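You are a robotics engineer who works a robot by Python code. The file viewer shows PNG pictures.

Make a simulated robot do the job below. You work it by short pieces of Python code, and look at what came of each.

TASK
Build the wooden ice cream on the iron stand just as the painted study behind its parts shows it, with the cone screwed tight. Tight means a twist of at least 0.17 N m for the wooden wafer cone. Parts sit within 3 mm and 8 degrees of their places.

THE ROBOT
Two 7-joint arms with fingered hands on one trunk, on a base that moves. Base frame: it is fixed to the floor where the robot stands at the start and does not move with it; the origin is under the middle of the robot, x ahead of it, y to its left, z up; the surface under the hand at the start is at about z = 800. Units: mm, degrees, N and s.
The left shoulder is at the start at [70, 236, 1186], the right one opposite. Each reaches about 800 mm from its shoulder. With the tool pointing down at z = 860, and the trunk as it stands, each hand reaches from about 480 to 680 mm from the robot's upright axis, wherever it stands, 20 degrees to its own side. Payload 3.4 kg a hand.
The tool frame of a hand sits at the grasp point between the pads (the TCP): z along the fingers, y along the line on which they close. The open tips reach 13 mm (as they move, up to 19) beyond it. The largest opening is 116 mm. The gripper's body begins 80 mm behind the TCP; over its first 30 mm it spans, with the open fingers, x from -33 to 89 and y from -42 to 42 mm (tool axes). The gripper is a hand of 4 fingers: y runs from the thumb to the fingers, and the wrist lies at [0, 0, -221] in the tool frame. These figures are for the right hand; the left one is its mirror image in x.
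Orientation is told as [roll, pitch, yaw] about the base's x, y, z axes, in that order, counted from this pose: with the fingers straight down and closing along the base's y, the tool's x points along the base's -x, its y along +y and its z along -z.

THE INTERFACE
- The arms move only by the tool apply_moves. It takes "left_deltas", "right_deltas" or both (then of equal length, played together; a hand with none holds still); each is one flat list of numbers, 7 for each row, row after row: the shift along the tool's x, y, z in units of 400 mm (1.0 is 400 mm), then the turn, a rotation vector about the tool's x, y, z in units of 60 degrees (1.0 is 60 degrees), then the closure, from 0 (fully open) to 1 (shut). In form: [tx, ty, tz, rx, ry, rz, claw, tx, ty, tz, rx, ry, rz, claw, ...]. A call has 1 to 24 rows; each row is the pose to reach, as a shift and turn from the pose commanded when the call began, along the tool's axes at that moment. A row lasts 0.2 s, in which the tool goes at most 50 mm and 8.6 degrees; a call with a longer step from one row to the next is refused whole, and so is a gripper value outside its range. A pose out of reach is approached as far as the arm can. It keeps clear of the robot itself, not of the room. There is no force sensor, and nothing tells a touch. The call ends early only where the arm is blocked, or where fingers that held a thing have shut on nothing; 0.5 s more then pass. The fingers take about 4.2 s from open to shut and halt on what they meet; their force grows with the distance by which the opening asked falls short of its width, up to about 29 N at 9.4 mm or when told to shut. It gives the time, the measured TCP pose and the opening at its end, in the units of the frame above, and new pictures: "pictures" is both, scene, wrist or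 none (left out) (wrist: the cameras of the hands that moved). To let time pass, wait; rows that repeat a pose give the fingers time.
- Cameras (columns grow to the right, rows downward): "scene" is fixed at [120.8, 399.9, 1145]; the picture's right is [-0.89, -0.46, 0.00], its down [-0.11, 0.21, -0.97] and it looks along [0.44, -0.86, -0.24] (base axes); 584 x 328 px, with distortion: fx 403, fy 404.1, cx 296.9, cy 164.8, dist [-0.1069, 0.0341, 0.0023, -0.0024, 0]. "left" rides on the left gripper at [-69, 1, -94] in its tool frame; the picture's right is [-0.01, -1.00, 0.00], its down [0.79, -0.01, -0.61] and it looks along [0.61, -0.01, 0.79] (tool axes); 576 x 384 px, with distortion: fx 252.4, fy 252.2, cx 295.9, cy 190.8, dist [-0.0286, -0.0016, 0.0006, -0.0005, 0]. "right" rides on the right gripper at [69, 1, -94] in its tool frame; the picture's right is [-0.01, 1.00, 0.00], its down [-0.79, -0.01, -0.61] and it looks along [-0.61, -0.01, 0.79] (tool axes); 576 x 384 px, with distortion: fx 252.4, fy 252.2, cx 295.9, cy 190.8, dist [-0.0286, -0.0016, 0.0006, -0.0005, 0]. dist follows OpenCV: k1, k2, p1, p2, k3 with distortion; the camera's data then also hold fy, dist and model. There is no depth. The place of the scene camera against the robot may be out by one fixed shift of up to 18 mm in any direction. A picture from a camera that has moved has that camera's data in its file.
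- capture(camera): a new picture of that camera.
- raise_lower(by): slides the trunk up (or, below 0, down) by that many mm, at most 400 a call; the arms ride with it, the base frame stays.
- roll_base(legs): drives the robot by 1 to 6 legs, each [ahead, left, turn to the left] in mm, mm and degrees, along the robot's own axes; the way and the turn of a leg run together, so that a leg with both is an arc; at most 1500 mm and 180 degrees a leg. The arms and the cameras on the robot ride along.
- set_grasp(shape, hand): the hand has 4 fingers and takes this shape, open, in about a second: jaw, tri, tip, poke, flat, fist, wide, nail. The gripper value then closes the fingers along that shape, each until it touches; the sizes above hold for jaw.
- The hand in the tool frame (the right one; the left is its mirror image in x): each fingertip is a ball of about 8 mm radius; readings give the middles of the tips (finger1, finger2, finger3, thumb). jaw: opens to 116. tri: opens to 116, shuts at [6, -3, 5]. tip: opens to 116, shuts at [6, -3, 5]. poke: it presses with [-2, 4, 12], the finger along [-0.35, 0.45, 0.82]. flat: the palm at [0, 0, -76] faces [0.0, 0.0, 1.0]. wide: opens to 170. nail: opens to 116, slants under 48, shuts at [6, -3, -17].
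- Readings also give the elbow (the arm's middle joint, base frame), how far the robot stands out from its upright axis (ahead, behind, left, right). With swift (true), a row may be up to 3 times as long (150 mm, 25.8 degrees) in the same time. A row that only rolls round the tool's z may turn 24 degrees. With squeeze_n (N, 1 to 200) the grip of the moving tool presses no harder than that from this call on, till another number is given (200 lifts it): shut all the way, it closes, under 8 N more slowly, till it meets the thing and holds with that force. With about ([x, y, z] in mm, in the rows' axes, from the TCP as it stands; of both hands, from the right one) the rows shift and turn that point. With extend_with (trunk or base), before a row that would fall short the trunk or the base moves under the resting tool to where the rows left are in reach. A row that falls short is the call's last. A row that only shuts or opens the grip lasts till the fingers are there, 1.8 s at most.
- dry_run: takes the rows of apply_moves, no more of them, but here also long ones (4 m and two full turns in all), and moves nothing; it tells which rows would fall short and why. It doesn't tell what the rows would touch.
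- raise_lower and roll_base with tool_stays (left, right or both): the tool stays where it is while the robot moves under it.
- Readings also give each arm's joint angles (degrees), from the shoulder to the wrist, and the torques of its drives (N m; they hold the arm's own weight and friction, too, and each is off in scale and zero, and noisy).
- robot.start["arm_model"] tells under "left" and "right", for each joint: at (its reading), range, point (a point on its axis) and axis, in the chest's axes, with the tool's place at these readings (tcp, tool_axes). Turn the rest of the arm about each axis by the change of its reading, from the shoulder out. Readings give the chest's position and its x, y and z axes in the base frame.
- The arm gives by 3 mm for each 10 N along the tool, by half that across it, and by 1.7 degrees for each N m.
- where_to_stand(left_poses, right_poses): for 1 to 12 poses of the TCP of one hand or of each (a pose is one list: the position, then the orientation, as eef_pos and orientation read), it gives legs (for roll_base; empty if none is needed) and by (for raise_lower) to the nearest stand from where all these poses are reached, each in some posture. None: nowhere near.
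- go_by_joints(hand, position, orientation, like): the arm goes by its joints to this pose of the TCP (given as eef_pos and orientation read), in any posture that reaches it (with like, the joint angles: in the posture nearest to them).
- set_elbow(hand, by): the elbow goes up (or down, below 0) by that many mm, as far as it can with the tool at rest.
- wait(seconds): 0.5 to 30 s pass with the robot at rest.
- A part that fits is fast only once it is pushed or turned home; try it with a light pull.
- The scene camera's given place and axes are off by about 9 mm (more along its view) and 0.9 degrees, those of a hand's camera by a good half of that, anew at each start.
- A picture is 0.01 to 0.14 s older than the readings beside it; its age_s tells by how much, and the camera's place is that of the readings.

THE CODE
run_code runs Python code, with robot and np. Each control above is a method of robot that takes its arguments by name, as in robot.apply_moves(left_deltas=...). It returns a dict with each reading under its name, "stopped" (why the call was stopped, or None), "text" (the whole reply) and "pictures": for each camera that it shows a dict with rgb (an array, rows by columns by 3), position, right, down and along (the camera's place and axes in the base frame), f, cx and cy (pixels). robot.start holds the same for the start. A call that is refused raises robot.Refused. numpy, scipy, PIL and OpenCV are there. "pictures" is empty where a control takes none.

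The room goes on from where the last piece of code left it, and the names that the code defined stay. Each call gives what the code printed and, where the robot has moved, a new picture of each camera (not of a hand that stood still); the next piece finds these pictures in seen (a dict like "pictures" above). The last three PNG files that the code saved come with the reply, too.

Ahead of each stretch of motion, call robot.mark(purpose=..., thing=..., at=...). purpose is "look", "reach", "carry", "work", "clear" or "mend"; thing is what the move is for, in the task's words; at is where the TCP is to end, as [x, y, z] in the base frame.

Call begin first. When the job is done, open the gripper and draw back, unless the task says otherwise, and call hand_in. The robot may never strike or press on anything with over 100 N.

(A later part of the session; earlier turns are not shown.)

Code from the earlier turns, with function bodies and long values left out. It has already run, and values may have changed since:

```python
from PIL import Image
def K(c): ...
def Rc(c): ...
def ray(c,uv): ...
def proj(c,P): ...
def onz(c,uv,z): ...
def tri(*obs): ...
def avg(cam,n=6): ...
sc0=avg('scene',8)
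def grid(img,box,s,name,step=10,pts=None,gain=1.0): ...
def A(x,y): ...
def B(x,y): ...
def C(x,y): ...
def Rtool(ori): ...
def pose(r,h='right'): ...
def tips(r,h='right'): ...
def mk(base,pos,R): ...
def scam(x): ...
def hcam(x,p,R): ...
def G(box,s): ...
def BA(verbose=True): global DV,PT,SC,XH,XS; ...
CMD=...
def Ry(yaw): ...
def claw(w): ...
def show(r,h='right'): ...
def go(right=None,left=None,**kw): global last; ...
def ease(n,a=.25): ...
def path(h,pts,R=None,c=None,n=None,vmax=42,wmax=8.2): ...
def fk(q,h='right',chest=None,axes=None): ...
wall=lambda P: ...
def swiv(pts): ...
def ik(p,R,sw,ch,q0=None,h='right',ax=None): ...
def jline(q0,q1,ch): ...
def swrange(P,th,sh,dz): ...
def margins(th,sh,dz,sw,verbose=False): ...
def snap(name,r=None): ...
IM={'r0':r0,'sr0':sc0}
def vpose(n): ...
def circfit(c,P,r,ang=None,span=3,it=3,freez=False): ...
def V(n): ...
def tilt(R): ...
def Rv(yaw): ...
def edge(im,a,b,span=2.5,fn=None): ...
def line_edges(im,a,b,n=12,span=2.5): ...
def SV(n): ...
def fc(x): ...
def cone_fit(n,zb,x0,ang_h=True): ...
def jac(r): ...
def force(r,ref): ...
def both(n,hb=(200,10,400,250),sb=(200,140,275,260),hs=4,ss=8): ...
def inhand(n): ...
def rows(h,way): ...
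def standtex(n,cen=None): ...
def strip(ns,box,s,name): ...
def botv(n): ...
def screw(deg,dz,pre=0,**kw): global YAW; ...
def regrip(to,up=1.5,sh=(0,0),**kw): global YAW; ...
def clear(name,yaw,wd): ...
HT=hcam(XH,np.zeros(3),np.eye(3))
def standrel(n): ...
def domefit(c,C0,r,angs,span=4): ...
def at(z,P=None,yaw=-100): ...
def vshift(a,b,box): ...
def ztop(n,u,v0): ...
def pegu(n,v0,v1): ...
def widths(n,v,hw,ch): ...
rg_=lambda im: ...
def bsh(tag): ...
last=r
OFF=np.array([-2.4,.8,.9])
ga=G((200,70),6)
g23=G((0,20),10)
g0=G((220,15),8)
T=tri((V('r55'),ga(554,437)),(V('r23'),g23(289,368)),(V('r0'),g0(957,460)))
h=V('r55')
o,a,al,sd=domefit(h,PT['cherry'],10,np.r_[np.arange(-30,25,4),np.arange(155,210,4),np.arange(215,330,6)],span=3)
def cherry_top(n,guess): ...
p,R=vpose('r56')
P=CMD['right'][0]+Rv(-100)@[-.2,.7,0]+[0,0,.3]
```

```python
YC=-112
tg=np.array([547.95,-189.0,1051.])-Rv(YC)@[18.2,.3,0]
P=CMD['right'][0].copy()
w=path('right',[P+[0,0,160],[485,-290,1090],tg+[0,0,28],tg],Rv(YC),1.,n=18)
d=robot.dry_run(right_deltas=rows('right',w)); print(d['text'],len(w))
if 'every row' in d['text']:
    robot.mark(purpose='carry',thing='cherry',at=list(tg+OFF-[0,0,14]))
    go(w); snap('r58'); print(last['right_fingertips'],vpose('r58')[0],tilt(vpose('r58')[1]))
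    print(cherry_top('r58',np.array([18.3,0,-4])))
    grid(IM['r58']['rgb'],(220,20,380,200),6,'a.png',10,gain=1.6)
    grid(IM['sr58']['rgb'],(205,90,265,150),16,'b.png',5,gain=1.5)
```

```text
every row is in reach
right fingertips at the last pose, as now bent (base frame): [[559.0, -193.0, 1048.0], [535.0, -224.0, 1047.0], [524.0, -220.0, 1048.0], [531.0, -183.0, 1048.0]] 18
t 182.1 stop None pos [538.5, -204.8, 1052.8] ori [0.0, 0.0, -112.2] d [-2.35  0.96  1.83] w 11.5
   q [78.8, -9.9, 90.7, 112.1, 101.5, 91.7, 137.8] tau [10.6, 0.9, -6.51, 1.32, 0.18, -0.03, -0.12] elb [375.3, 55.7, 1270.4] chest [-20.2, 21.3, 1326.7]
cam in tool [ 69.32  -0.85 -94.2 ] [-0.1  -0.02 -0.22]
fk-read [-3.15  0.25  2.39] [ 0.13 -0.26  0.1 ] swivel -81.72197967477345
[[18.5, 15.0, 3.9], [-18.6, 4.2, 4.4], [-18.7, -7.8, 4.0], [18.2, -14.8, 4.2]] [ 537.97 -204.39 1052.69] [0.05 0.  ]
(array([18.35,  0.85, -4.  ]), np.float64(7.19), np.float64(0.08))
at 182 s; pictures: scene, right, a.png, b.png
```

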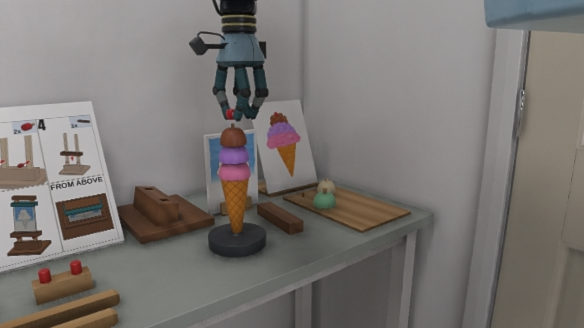

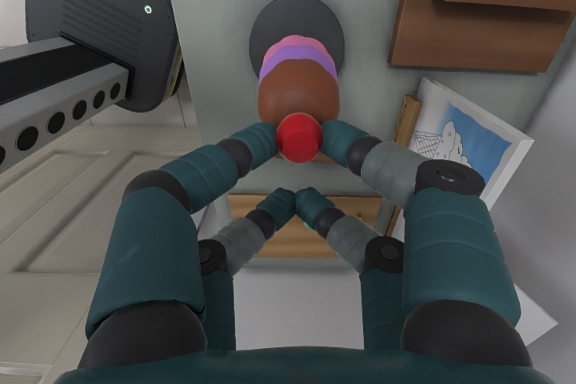

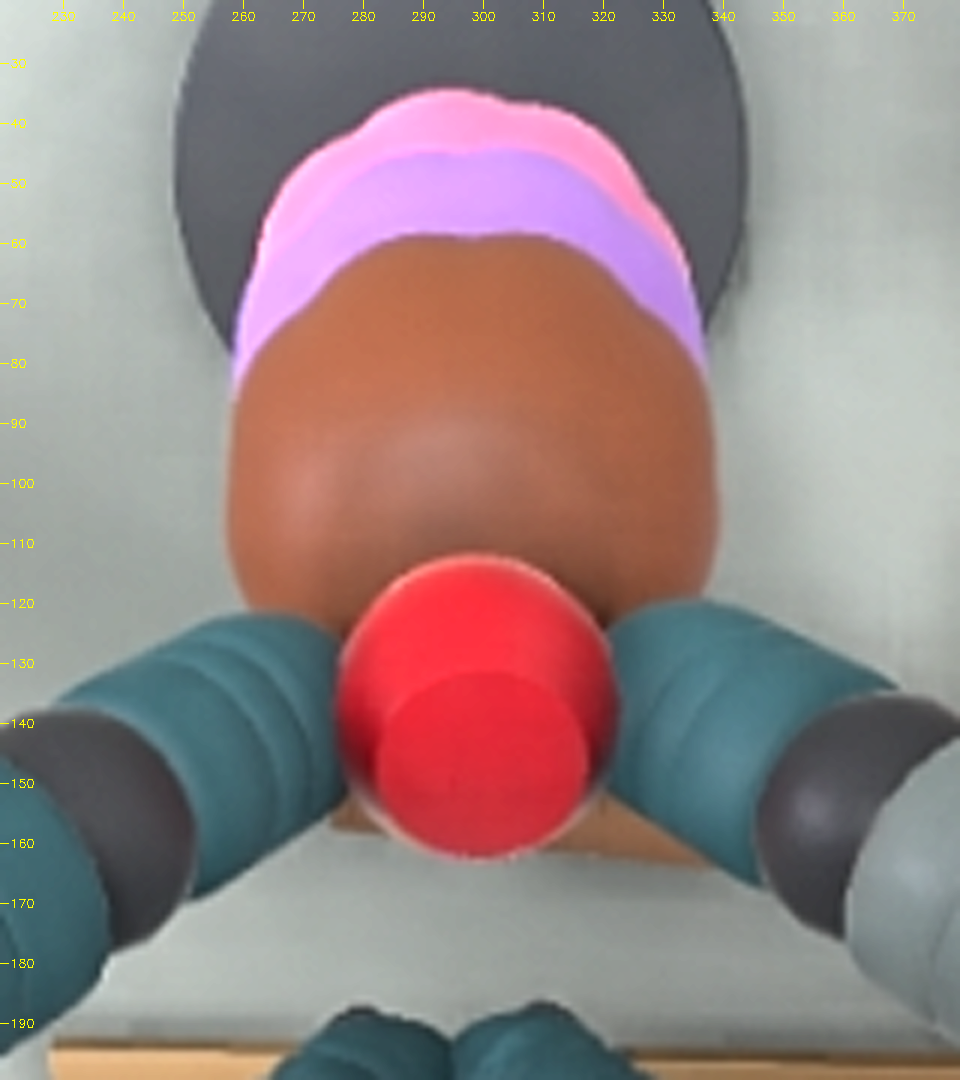

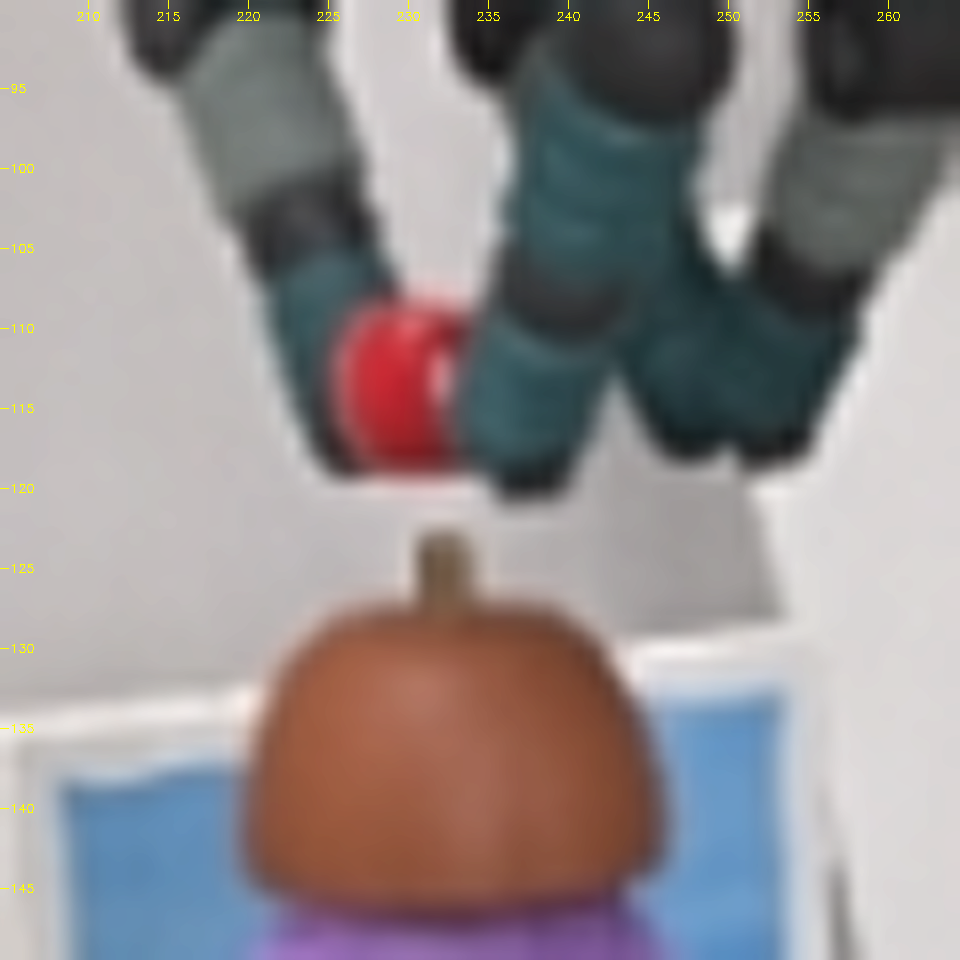

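```python
def chk(n,v):
    im=IM['s'+n]['rgb'].astype(float); f=np.dstack([im[...,0]]*3)
    ul=min(edge(f,(225.8,vv),(1,0),2)[0] for vv in (v-1,v,v+1))
    up_=np.mean([(edge(IM['sr54']['rgb'],(230.6,vv),(1,0),1.2)[0]+edge(IM['sr54']['rgb'],(234,vv),(1,0),1.2)[0])/2 for vv in (124,125,126)])
    print('cherry right of peg, mm',(ul+10.1*.565-(up_-(125-v)*.037))/.565)
    im=IM[n]['rgb']; p,R=vpose(n)
    uc=(edge(im,(275.8,137),(1,0),3)[0]+edge(im,(322.8,137),(1,0),3)[0])/2
    hw=proj(HT,[18.5,24,p[2]-1003])[0]-[297.3,0]; ub=np.mean([(edge(im,(298.3-hw[0],vv),(1,0),3.5)[0]+edge(im,(298.3+hw[0],vv),(1,0),3.5)[0])/2 for vv in (106,109,112)])
    print('y cherry',onz(HT,(uc,137),4)[1],'y brown',onz(HT,(ub,109),p[2]-1008)[1],'tcp',p)
chk('r58',113.5)
Q=CMD['right'][0]+Rv(YC)@[-.6,0,0]
robot.mark(purpose='carry',thing='cherry',at=[537.8,-205.2,1037])
go([at(z,Q,YC) for z in (1048.5,1046.3)]); snap('r59'); chk('r59',116.5); print(cherry_top('r59',np.array([18.3,0.8,-4])))
grid(IM['r59']['rgb'],(220,20,380,200),6,'a.png',10,gain=1.6)
grid(IM['sr59']['rgb'],(205,90,265,150),16,'b.png',5,gain=1.5)
```

```text
cherry right of peg, mm -1.5885680050395166
y cherry 0.7556773780547081 y brown 0.7048990845072509 tcp [ 537.97 -204.39 1052.69]
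t 182.9 stop None pos [536.9, -206.4, 1046.8] ori [0.0, 0.0, -112.2] d [-3.73 -0.08  0.5 ] w 10.9
   q [78.3, -9.6, 91.4, 111.8, 102.2, 91.1, 137.7] tau [10.97, 1.06, -6.83, 1.17, 0.08, 0.04, -0.03] elb [377.5, 53.9, 1271.6] chest [-20.3, 21.4, 1326.7]
cam in tool [ 70.73   1.81 -94.3 ] [-0.17 -0.03 -0.24]
fk-read [-1.76 -0.17  2.54] [ 0.05 -0.25  0.07] swivel -81.65234170713947
cherry right of peg, mm -4.206016630220714
y cherry 0.36752184174541125 y brown 0.21711986209095346 tcp [ 537.9  -205.86 1046.74]
(array([18.38,  0.41, -4.  ]), np.float64(7.17), np.float64(0.08))
at 183 s; pictures: scene, right, a.png, b.png
```

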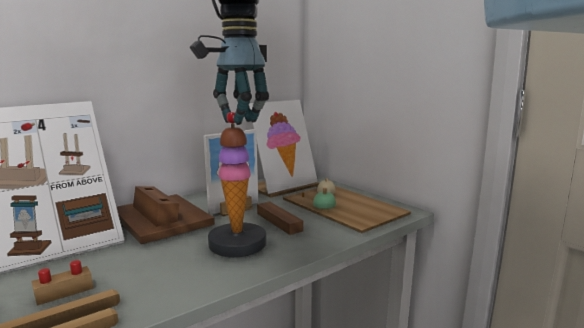

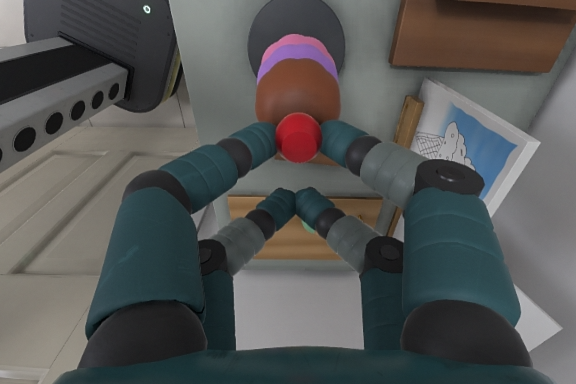

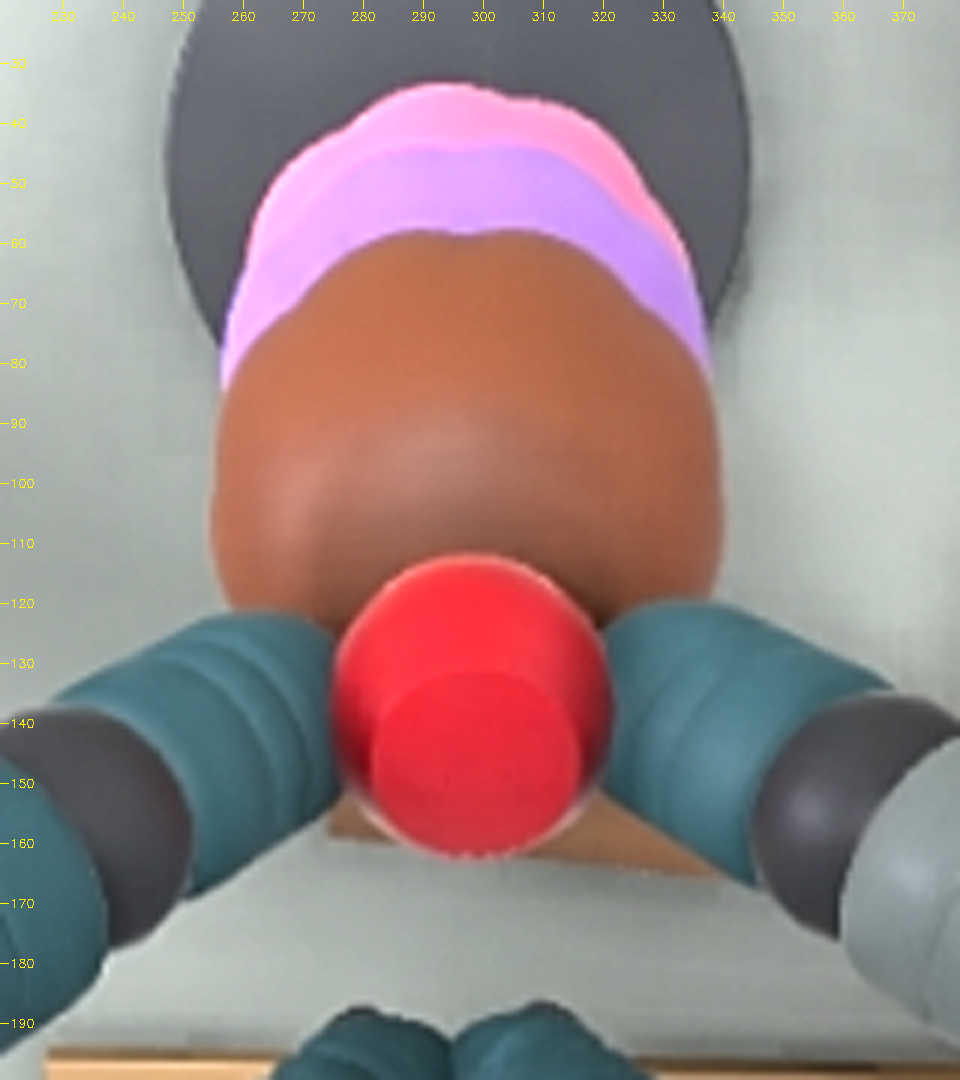

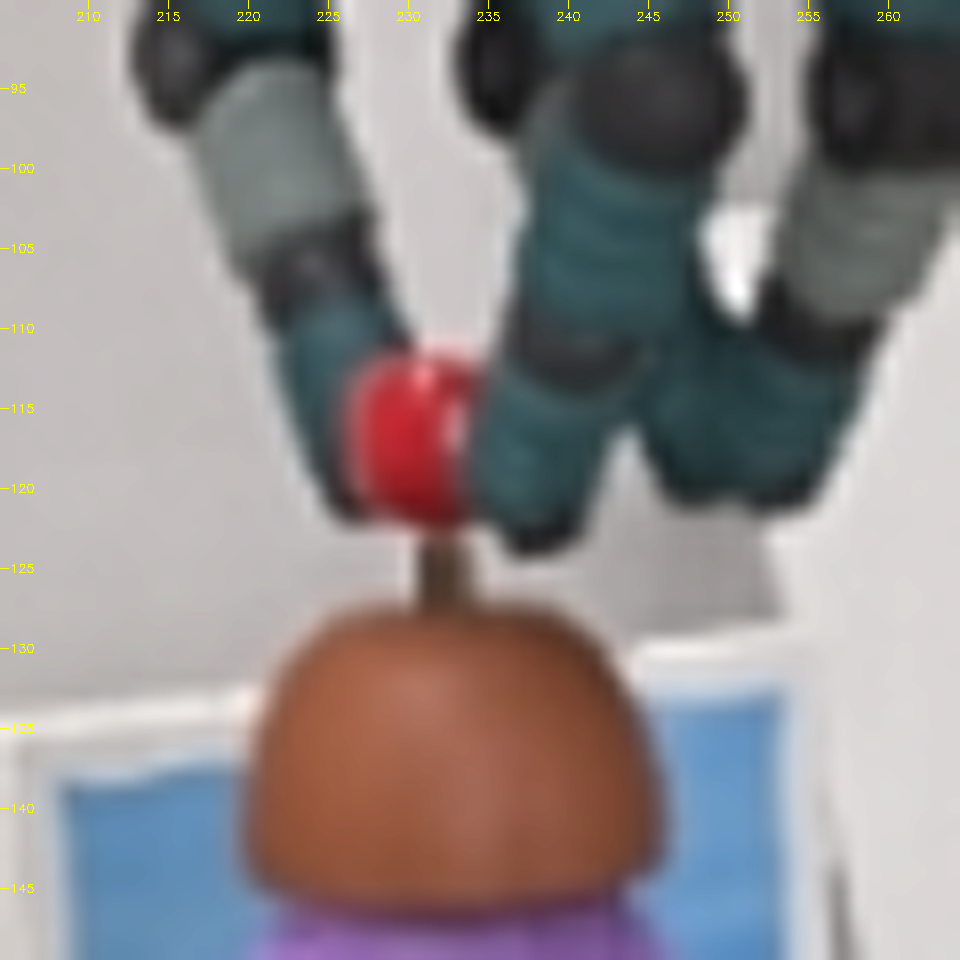

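```python
print(vshift('sr58','sr58',(226,109,234,118)))
free=last
Q=Q+Rv(YC)@[-.1,-.1,0]
go([at(z,Q,YC) for z in (1044.8,1043,1041,1039)]); force(last,free); snap('r60'); print(cherry_top('r60',np.array([18.3,0.5,-4])))
grid(IM['r60']['rgb'],(220,20,380,200),6,'a.png',10,gain=1.6)
grid(IM['sr60']['rgb'],(205,90,265,150),16,'b.png',5,gain=1.5)
```

```text
[-0.  0.]
t 184.5 stop None pos [538.8, -205.9, 1039.0] ori [0.0, 0.0, -112.2] d [-1.7   0.47  0.  ] w 11.1
   q [77.8, -9.6, 92.2, 111.5, 103.1, 90.4, 137.8] tau [11.37, 1.95, -6.77, 1.5, 0.07, 0.1, -0.11] elb [377.0, 50.7, 1264.8] chest [-20.3, 21.4, 1326.6]
dtau [ 0.4   0.89  0.06  0.33 -0.01  0.06 -0.08] force by hand [-0.44 -0.28  0.7 ]
cam in tool [ 70.16  -0.12 -95.6 ] [-0.12 -0.07 -0.12]
fk-read [-3.15 -0.51  3.5 ] [ 0.09 -0.36  0.11] swivel -81.67449455585637
(array([18.24,  0.1 , -4.  ]), np.float64(7.25), np.float64(0.1))
at 184 s; pictures: scene, right, a.png, b.png
```

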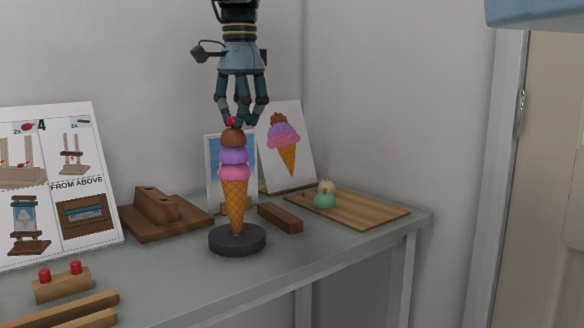

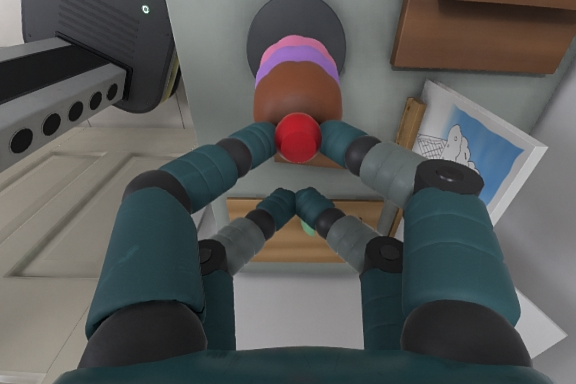

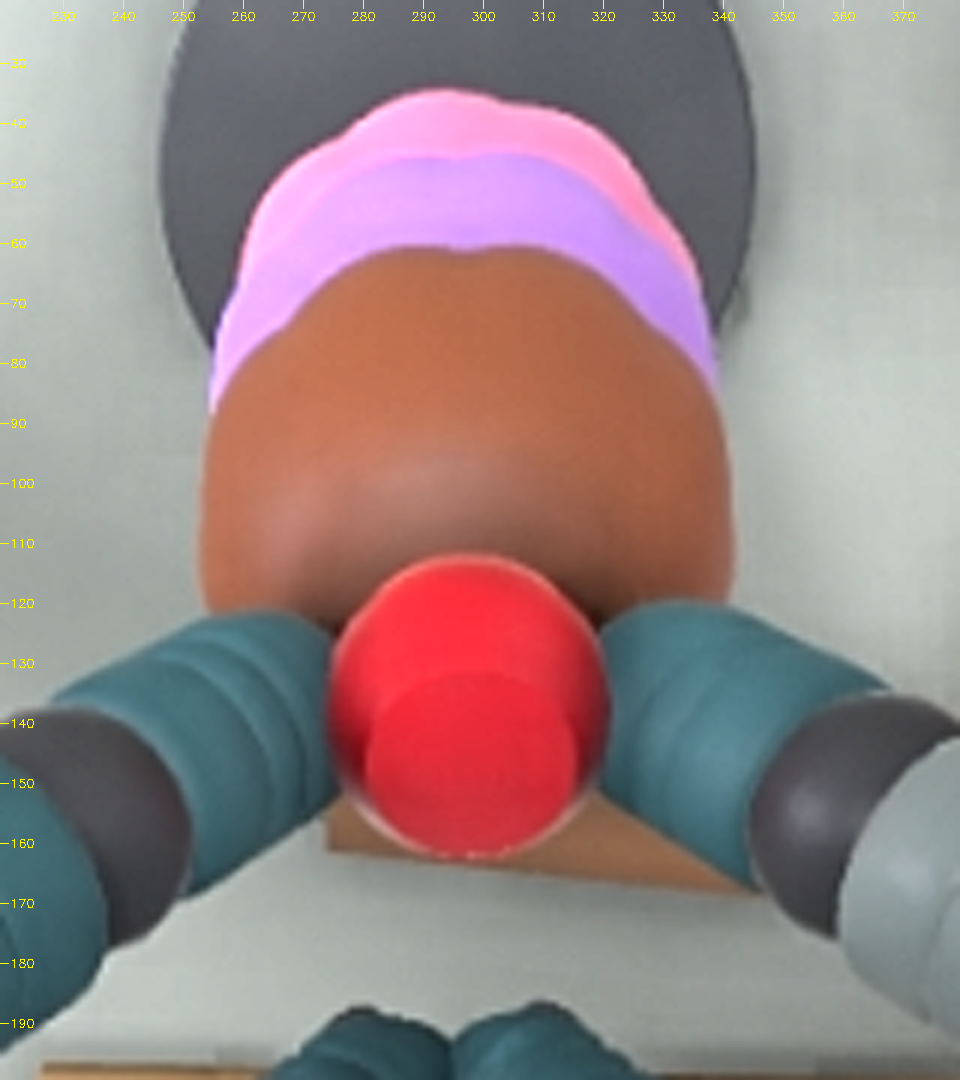

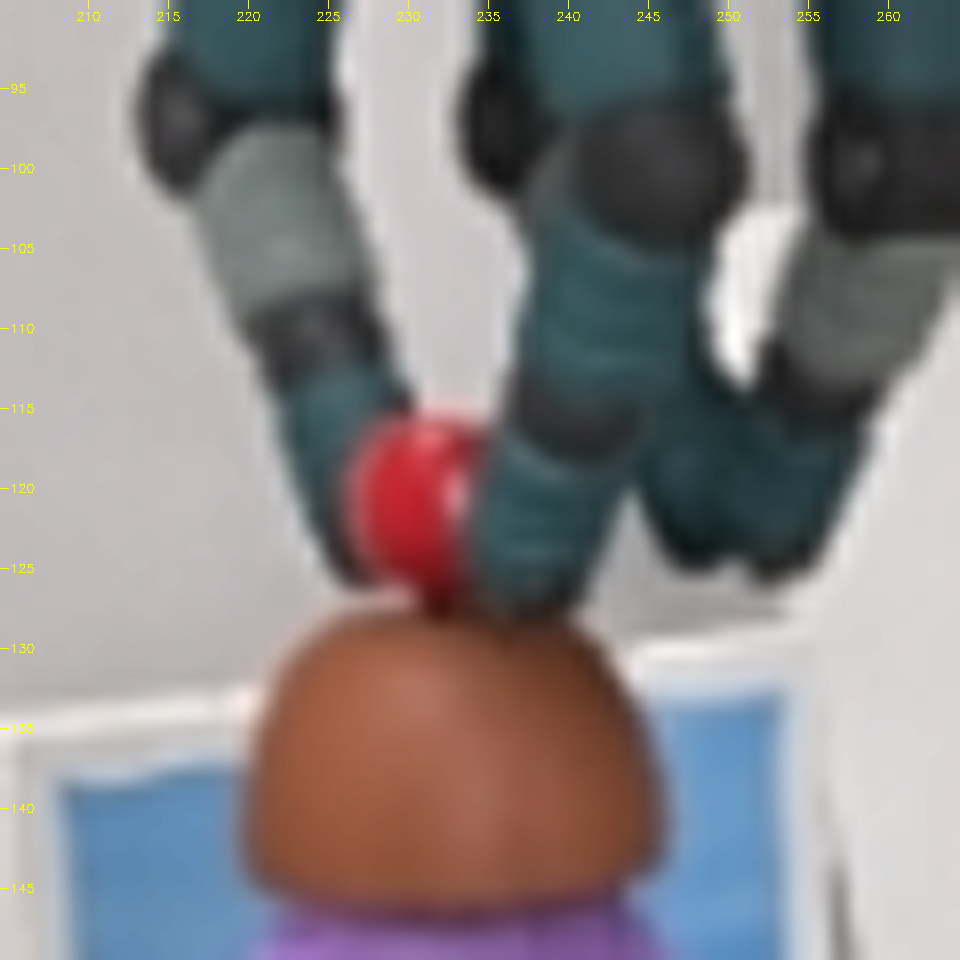

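```python
free=last
robot.mark(purpose='work',thing='cherry',at=[537.8,-205.6,1035.5])
go([at(z,Q,YC) for z in (1037,1035,1033,1031.5)],squeeze_n=10); force(last,free); snap('r61'); print(cherry_top('r61',np.array([18.3,0.2,-4])),vpose('r61')[0])
strip(['r60','r61'],(250,50,350,180),7,'a.png')
strip(['sr54','sr60','sr61'],(214,105,252,150),13,'b.png')
```

```text
t 185.5 stop None pos [538.3, -206.7, 1035.3] ori [0.3, 0.2, -112.0] d [-2.2  -0.33  3.8 ] w 10.7
   q [77.5, -9.6, 92.8, 111.3, 103.8, 89.9, 137.9] tau [8.27, 1.25, -3.47, 0.52, -0.02, 0.0, -0.04] elb [375.3, 50.6, 1262.5] chest [-20.8, 20.9, 1325.7]
dtau [-3.1  -0.7   3.3  -0.98 -0.09 -0.1   0.07] force by hand [  0.24  -0.45 -11.45]
cam in tool [ 69.85   0.12 -94.56] [-0.01 -0.08  0.09]
fk-read [-2.34  0.07  2.14] [ 0.1  -0.22 -0.12] swivel -81.74221479314112
(array([18.05,  0.24, -4.  ]), np.float64(7.28), np.float64(0.08)) [ 538.19 -206.2  1035.38]
at 185 s; pictures: scene, right, a.png, b.png
```

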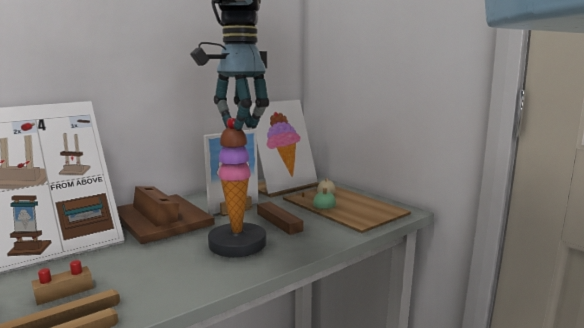

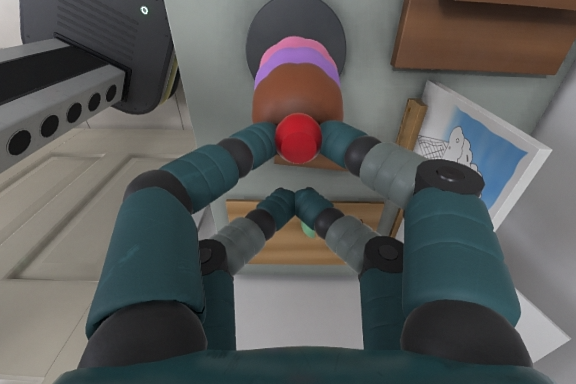

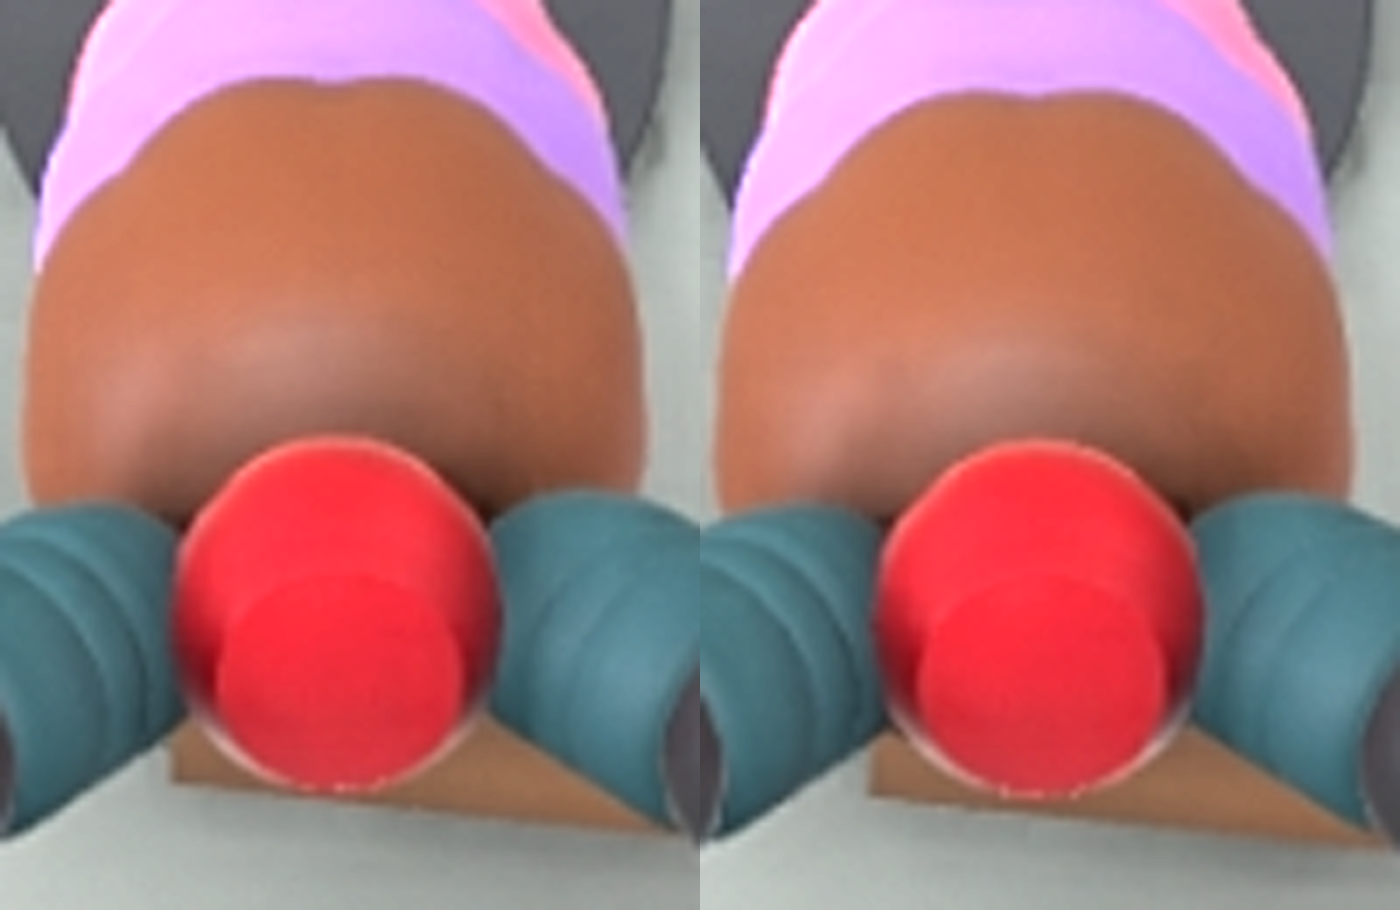

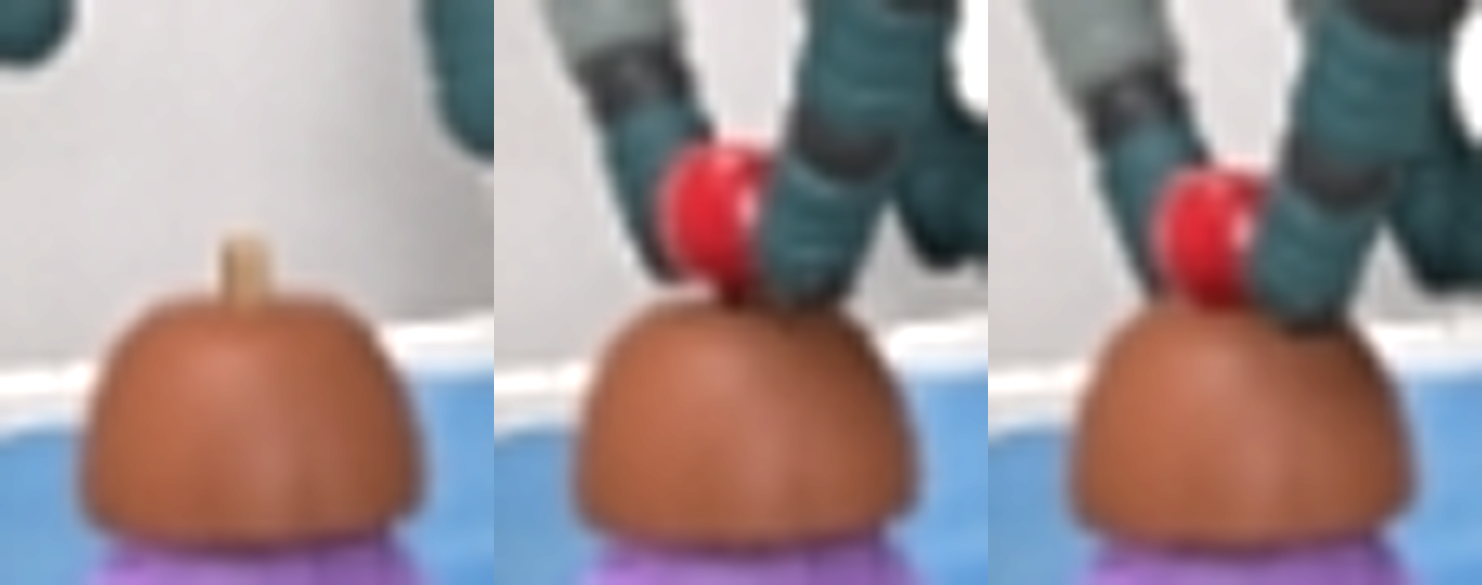

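```python
robot.mark(purpose='clear',thing='cherry',at=[520,-300,1115])
c=claw(42)
w=[at(1034,Q,YC),at(1035.5,Q,YC),(at(1035.5,Q,YC)[0],Rv(YC),c)]
w+=[(at(z,Q,YC)[0]+np.array([dx,dy,0]),Rv(YC),claw(85)) for dx,dy,z in ((0,0,1043),(0,0,1060),(-1,-6,1082),(-5,-28,1100),(-11,-60,1110),(-16,-85,1114),(-18,-94,1115))]
go(w); snap('r62'); IM['sr62']=avg('scene',10)
print('cherry top',ztop('sr62',(231,232,233),117.5),'brown top',ztop('sr54',(228,229,236),127.5))
o,d=ray(SC,(371.5,edge(IM['sr54']['rgb'],(371.5,212),(0,1))[1])); print('cherry on tray top edge',o+d*((np.array([347.3,-401.9])-o[:2])@d[:2]/(d[:2]@d[:2])+7.1/np.hypot(*d[:2])))
print('brown',vshift('sr54','sr62',(217,132,249,150)),'purple',vshift('sr38','sr62',(216,155,250,167)),'pink',vshift('sr38','sr62',(215,168,252,183)))
grid(IM['sr62']['rgb'],(190,95,330,262),7,'a.png',10,gain=1.4)
grid(IM['sr62']['rgb'],(214,108,252,150),20,'b.png',5,gain=1.4)
Image.fromarray(np.vstack([sc0['rgb'],IM['sr62']['rgb']])).resize((876,984)).save('c.png')
```

```text
t 188.8 stop None pos [519.6, -298.5, 1116.4] ori [0.3, 0.1, -112.0] d [-2.9   1.87  1.4 ] w 86.3
   q [84.3, 7.6, 84.8, 108.9, 93.8, 97.5, 123.9] tau [9.1, 1.64, -6.67, 0.21, 0.16, -0.03, -0.04] elb [427.1, -12.3, 1300.7] chest [-20.1, 20.7, 1325.2]
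cam in tool [ 68.84   2.3  -94.77] [ 0.14 -0.14  0.03]
fk-read [-2.6  -1.76  0.93] [ 0.18 -0.   -0.08] swivel -82.06698951353334
cherry top (np.float64(117.86), array([ 546.1 , -188.13, 1041.95])) brown top (np.float64(127.36), array([ 547.97, -186.75, 1025.15]))
cherry on tray top edge [ 349.02 -408.79  824.04]
brown [0.14 0.07] purple [ 0.04 -0.06] pink [ 0.04 -0.1 ]
at 189 s; pictures: scene, right, a.png, b.png, c.png
```

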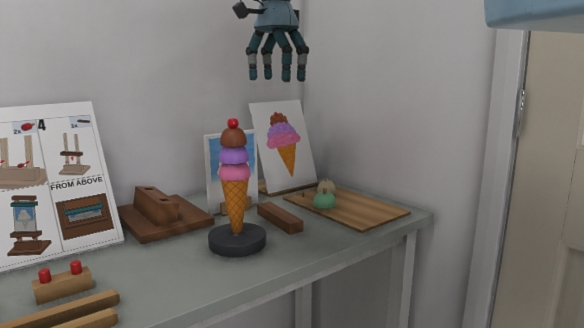

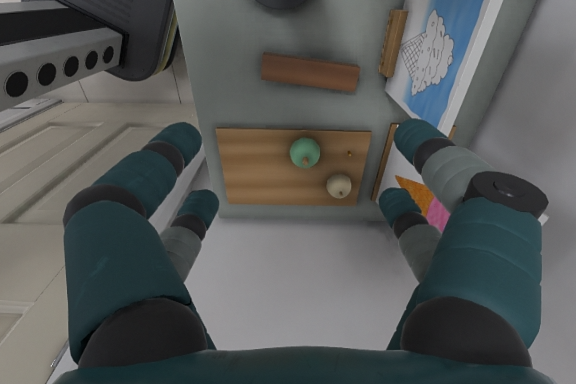

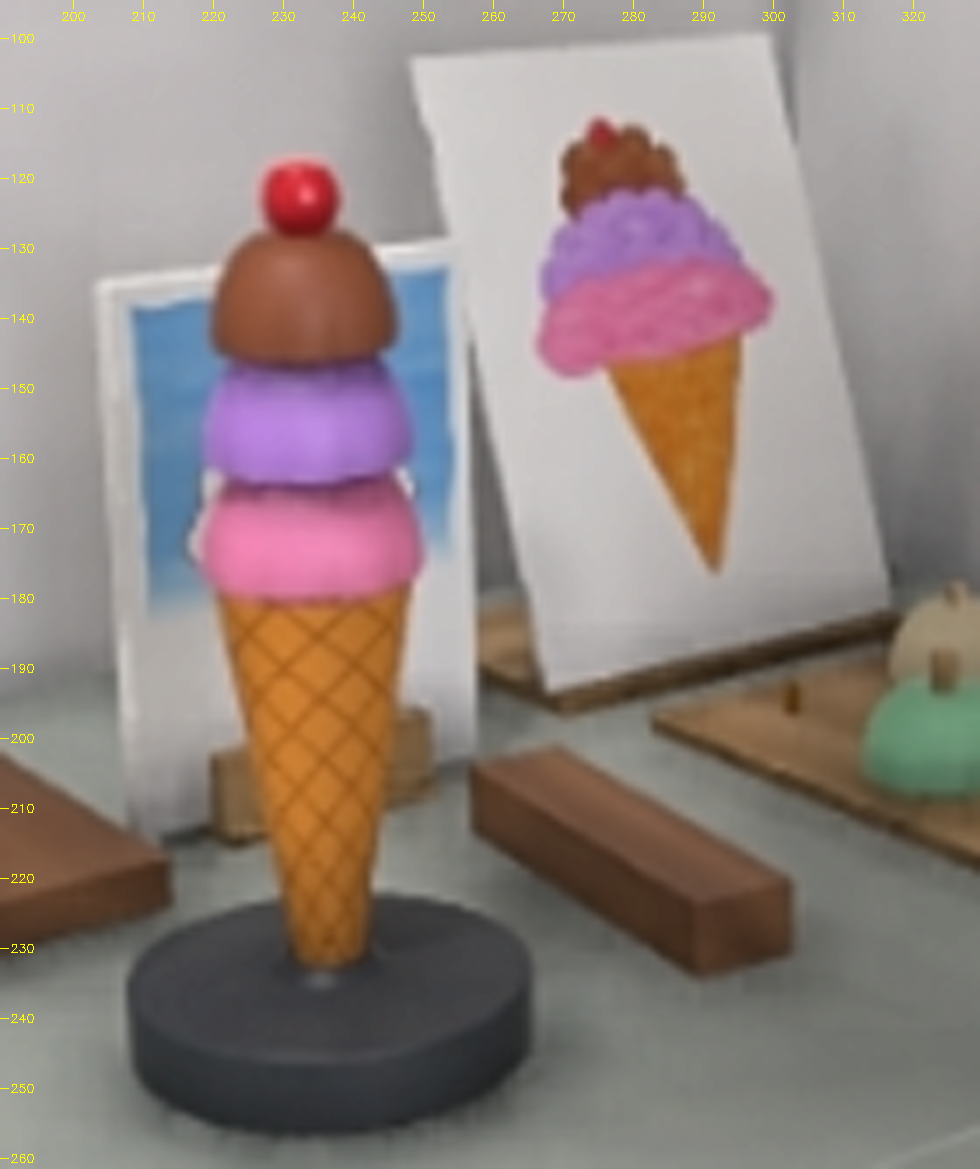

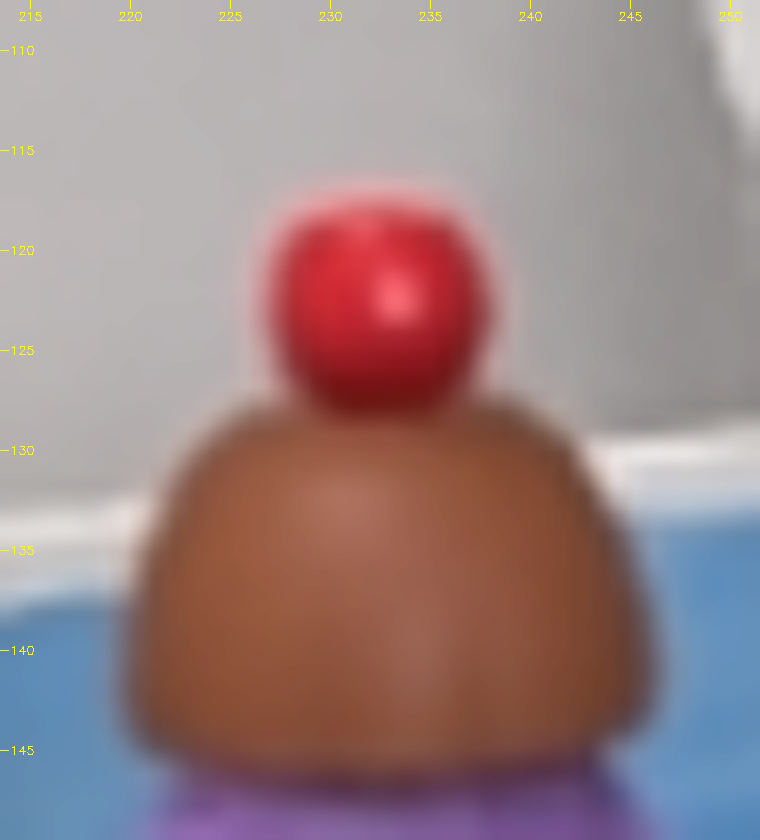

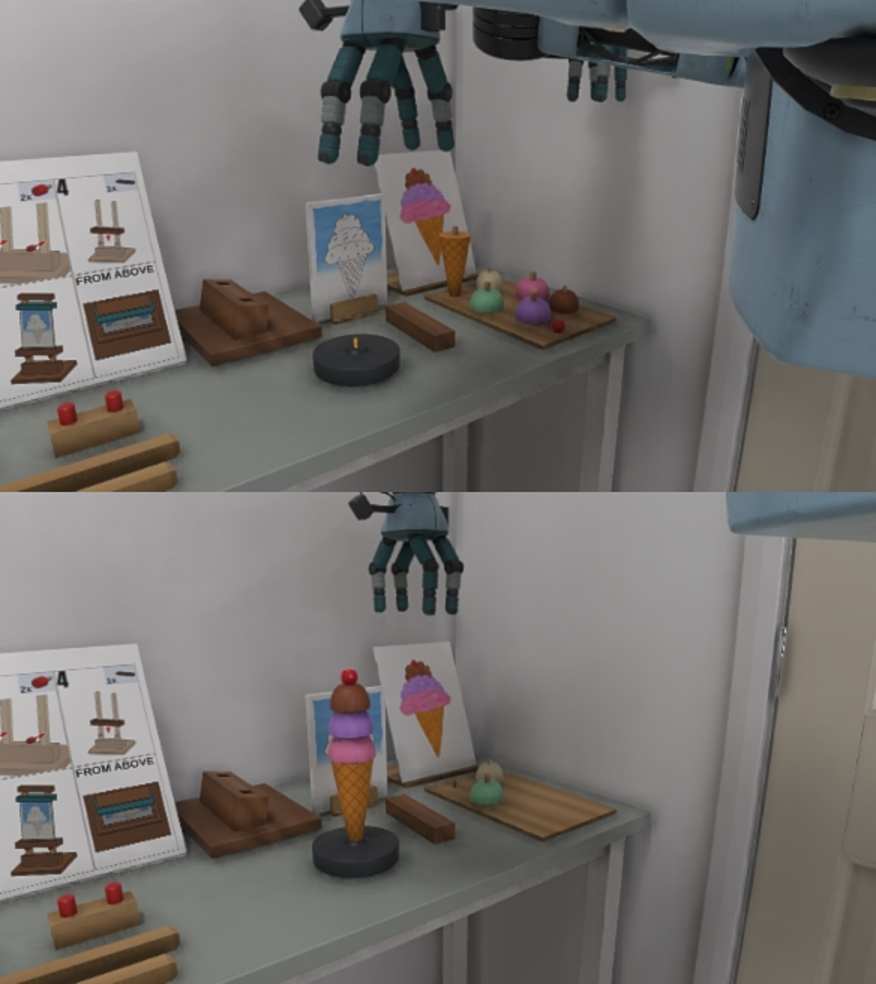

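Request:
hand_in()

```text
Handed in.
```

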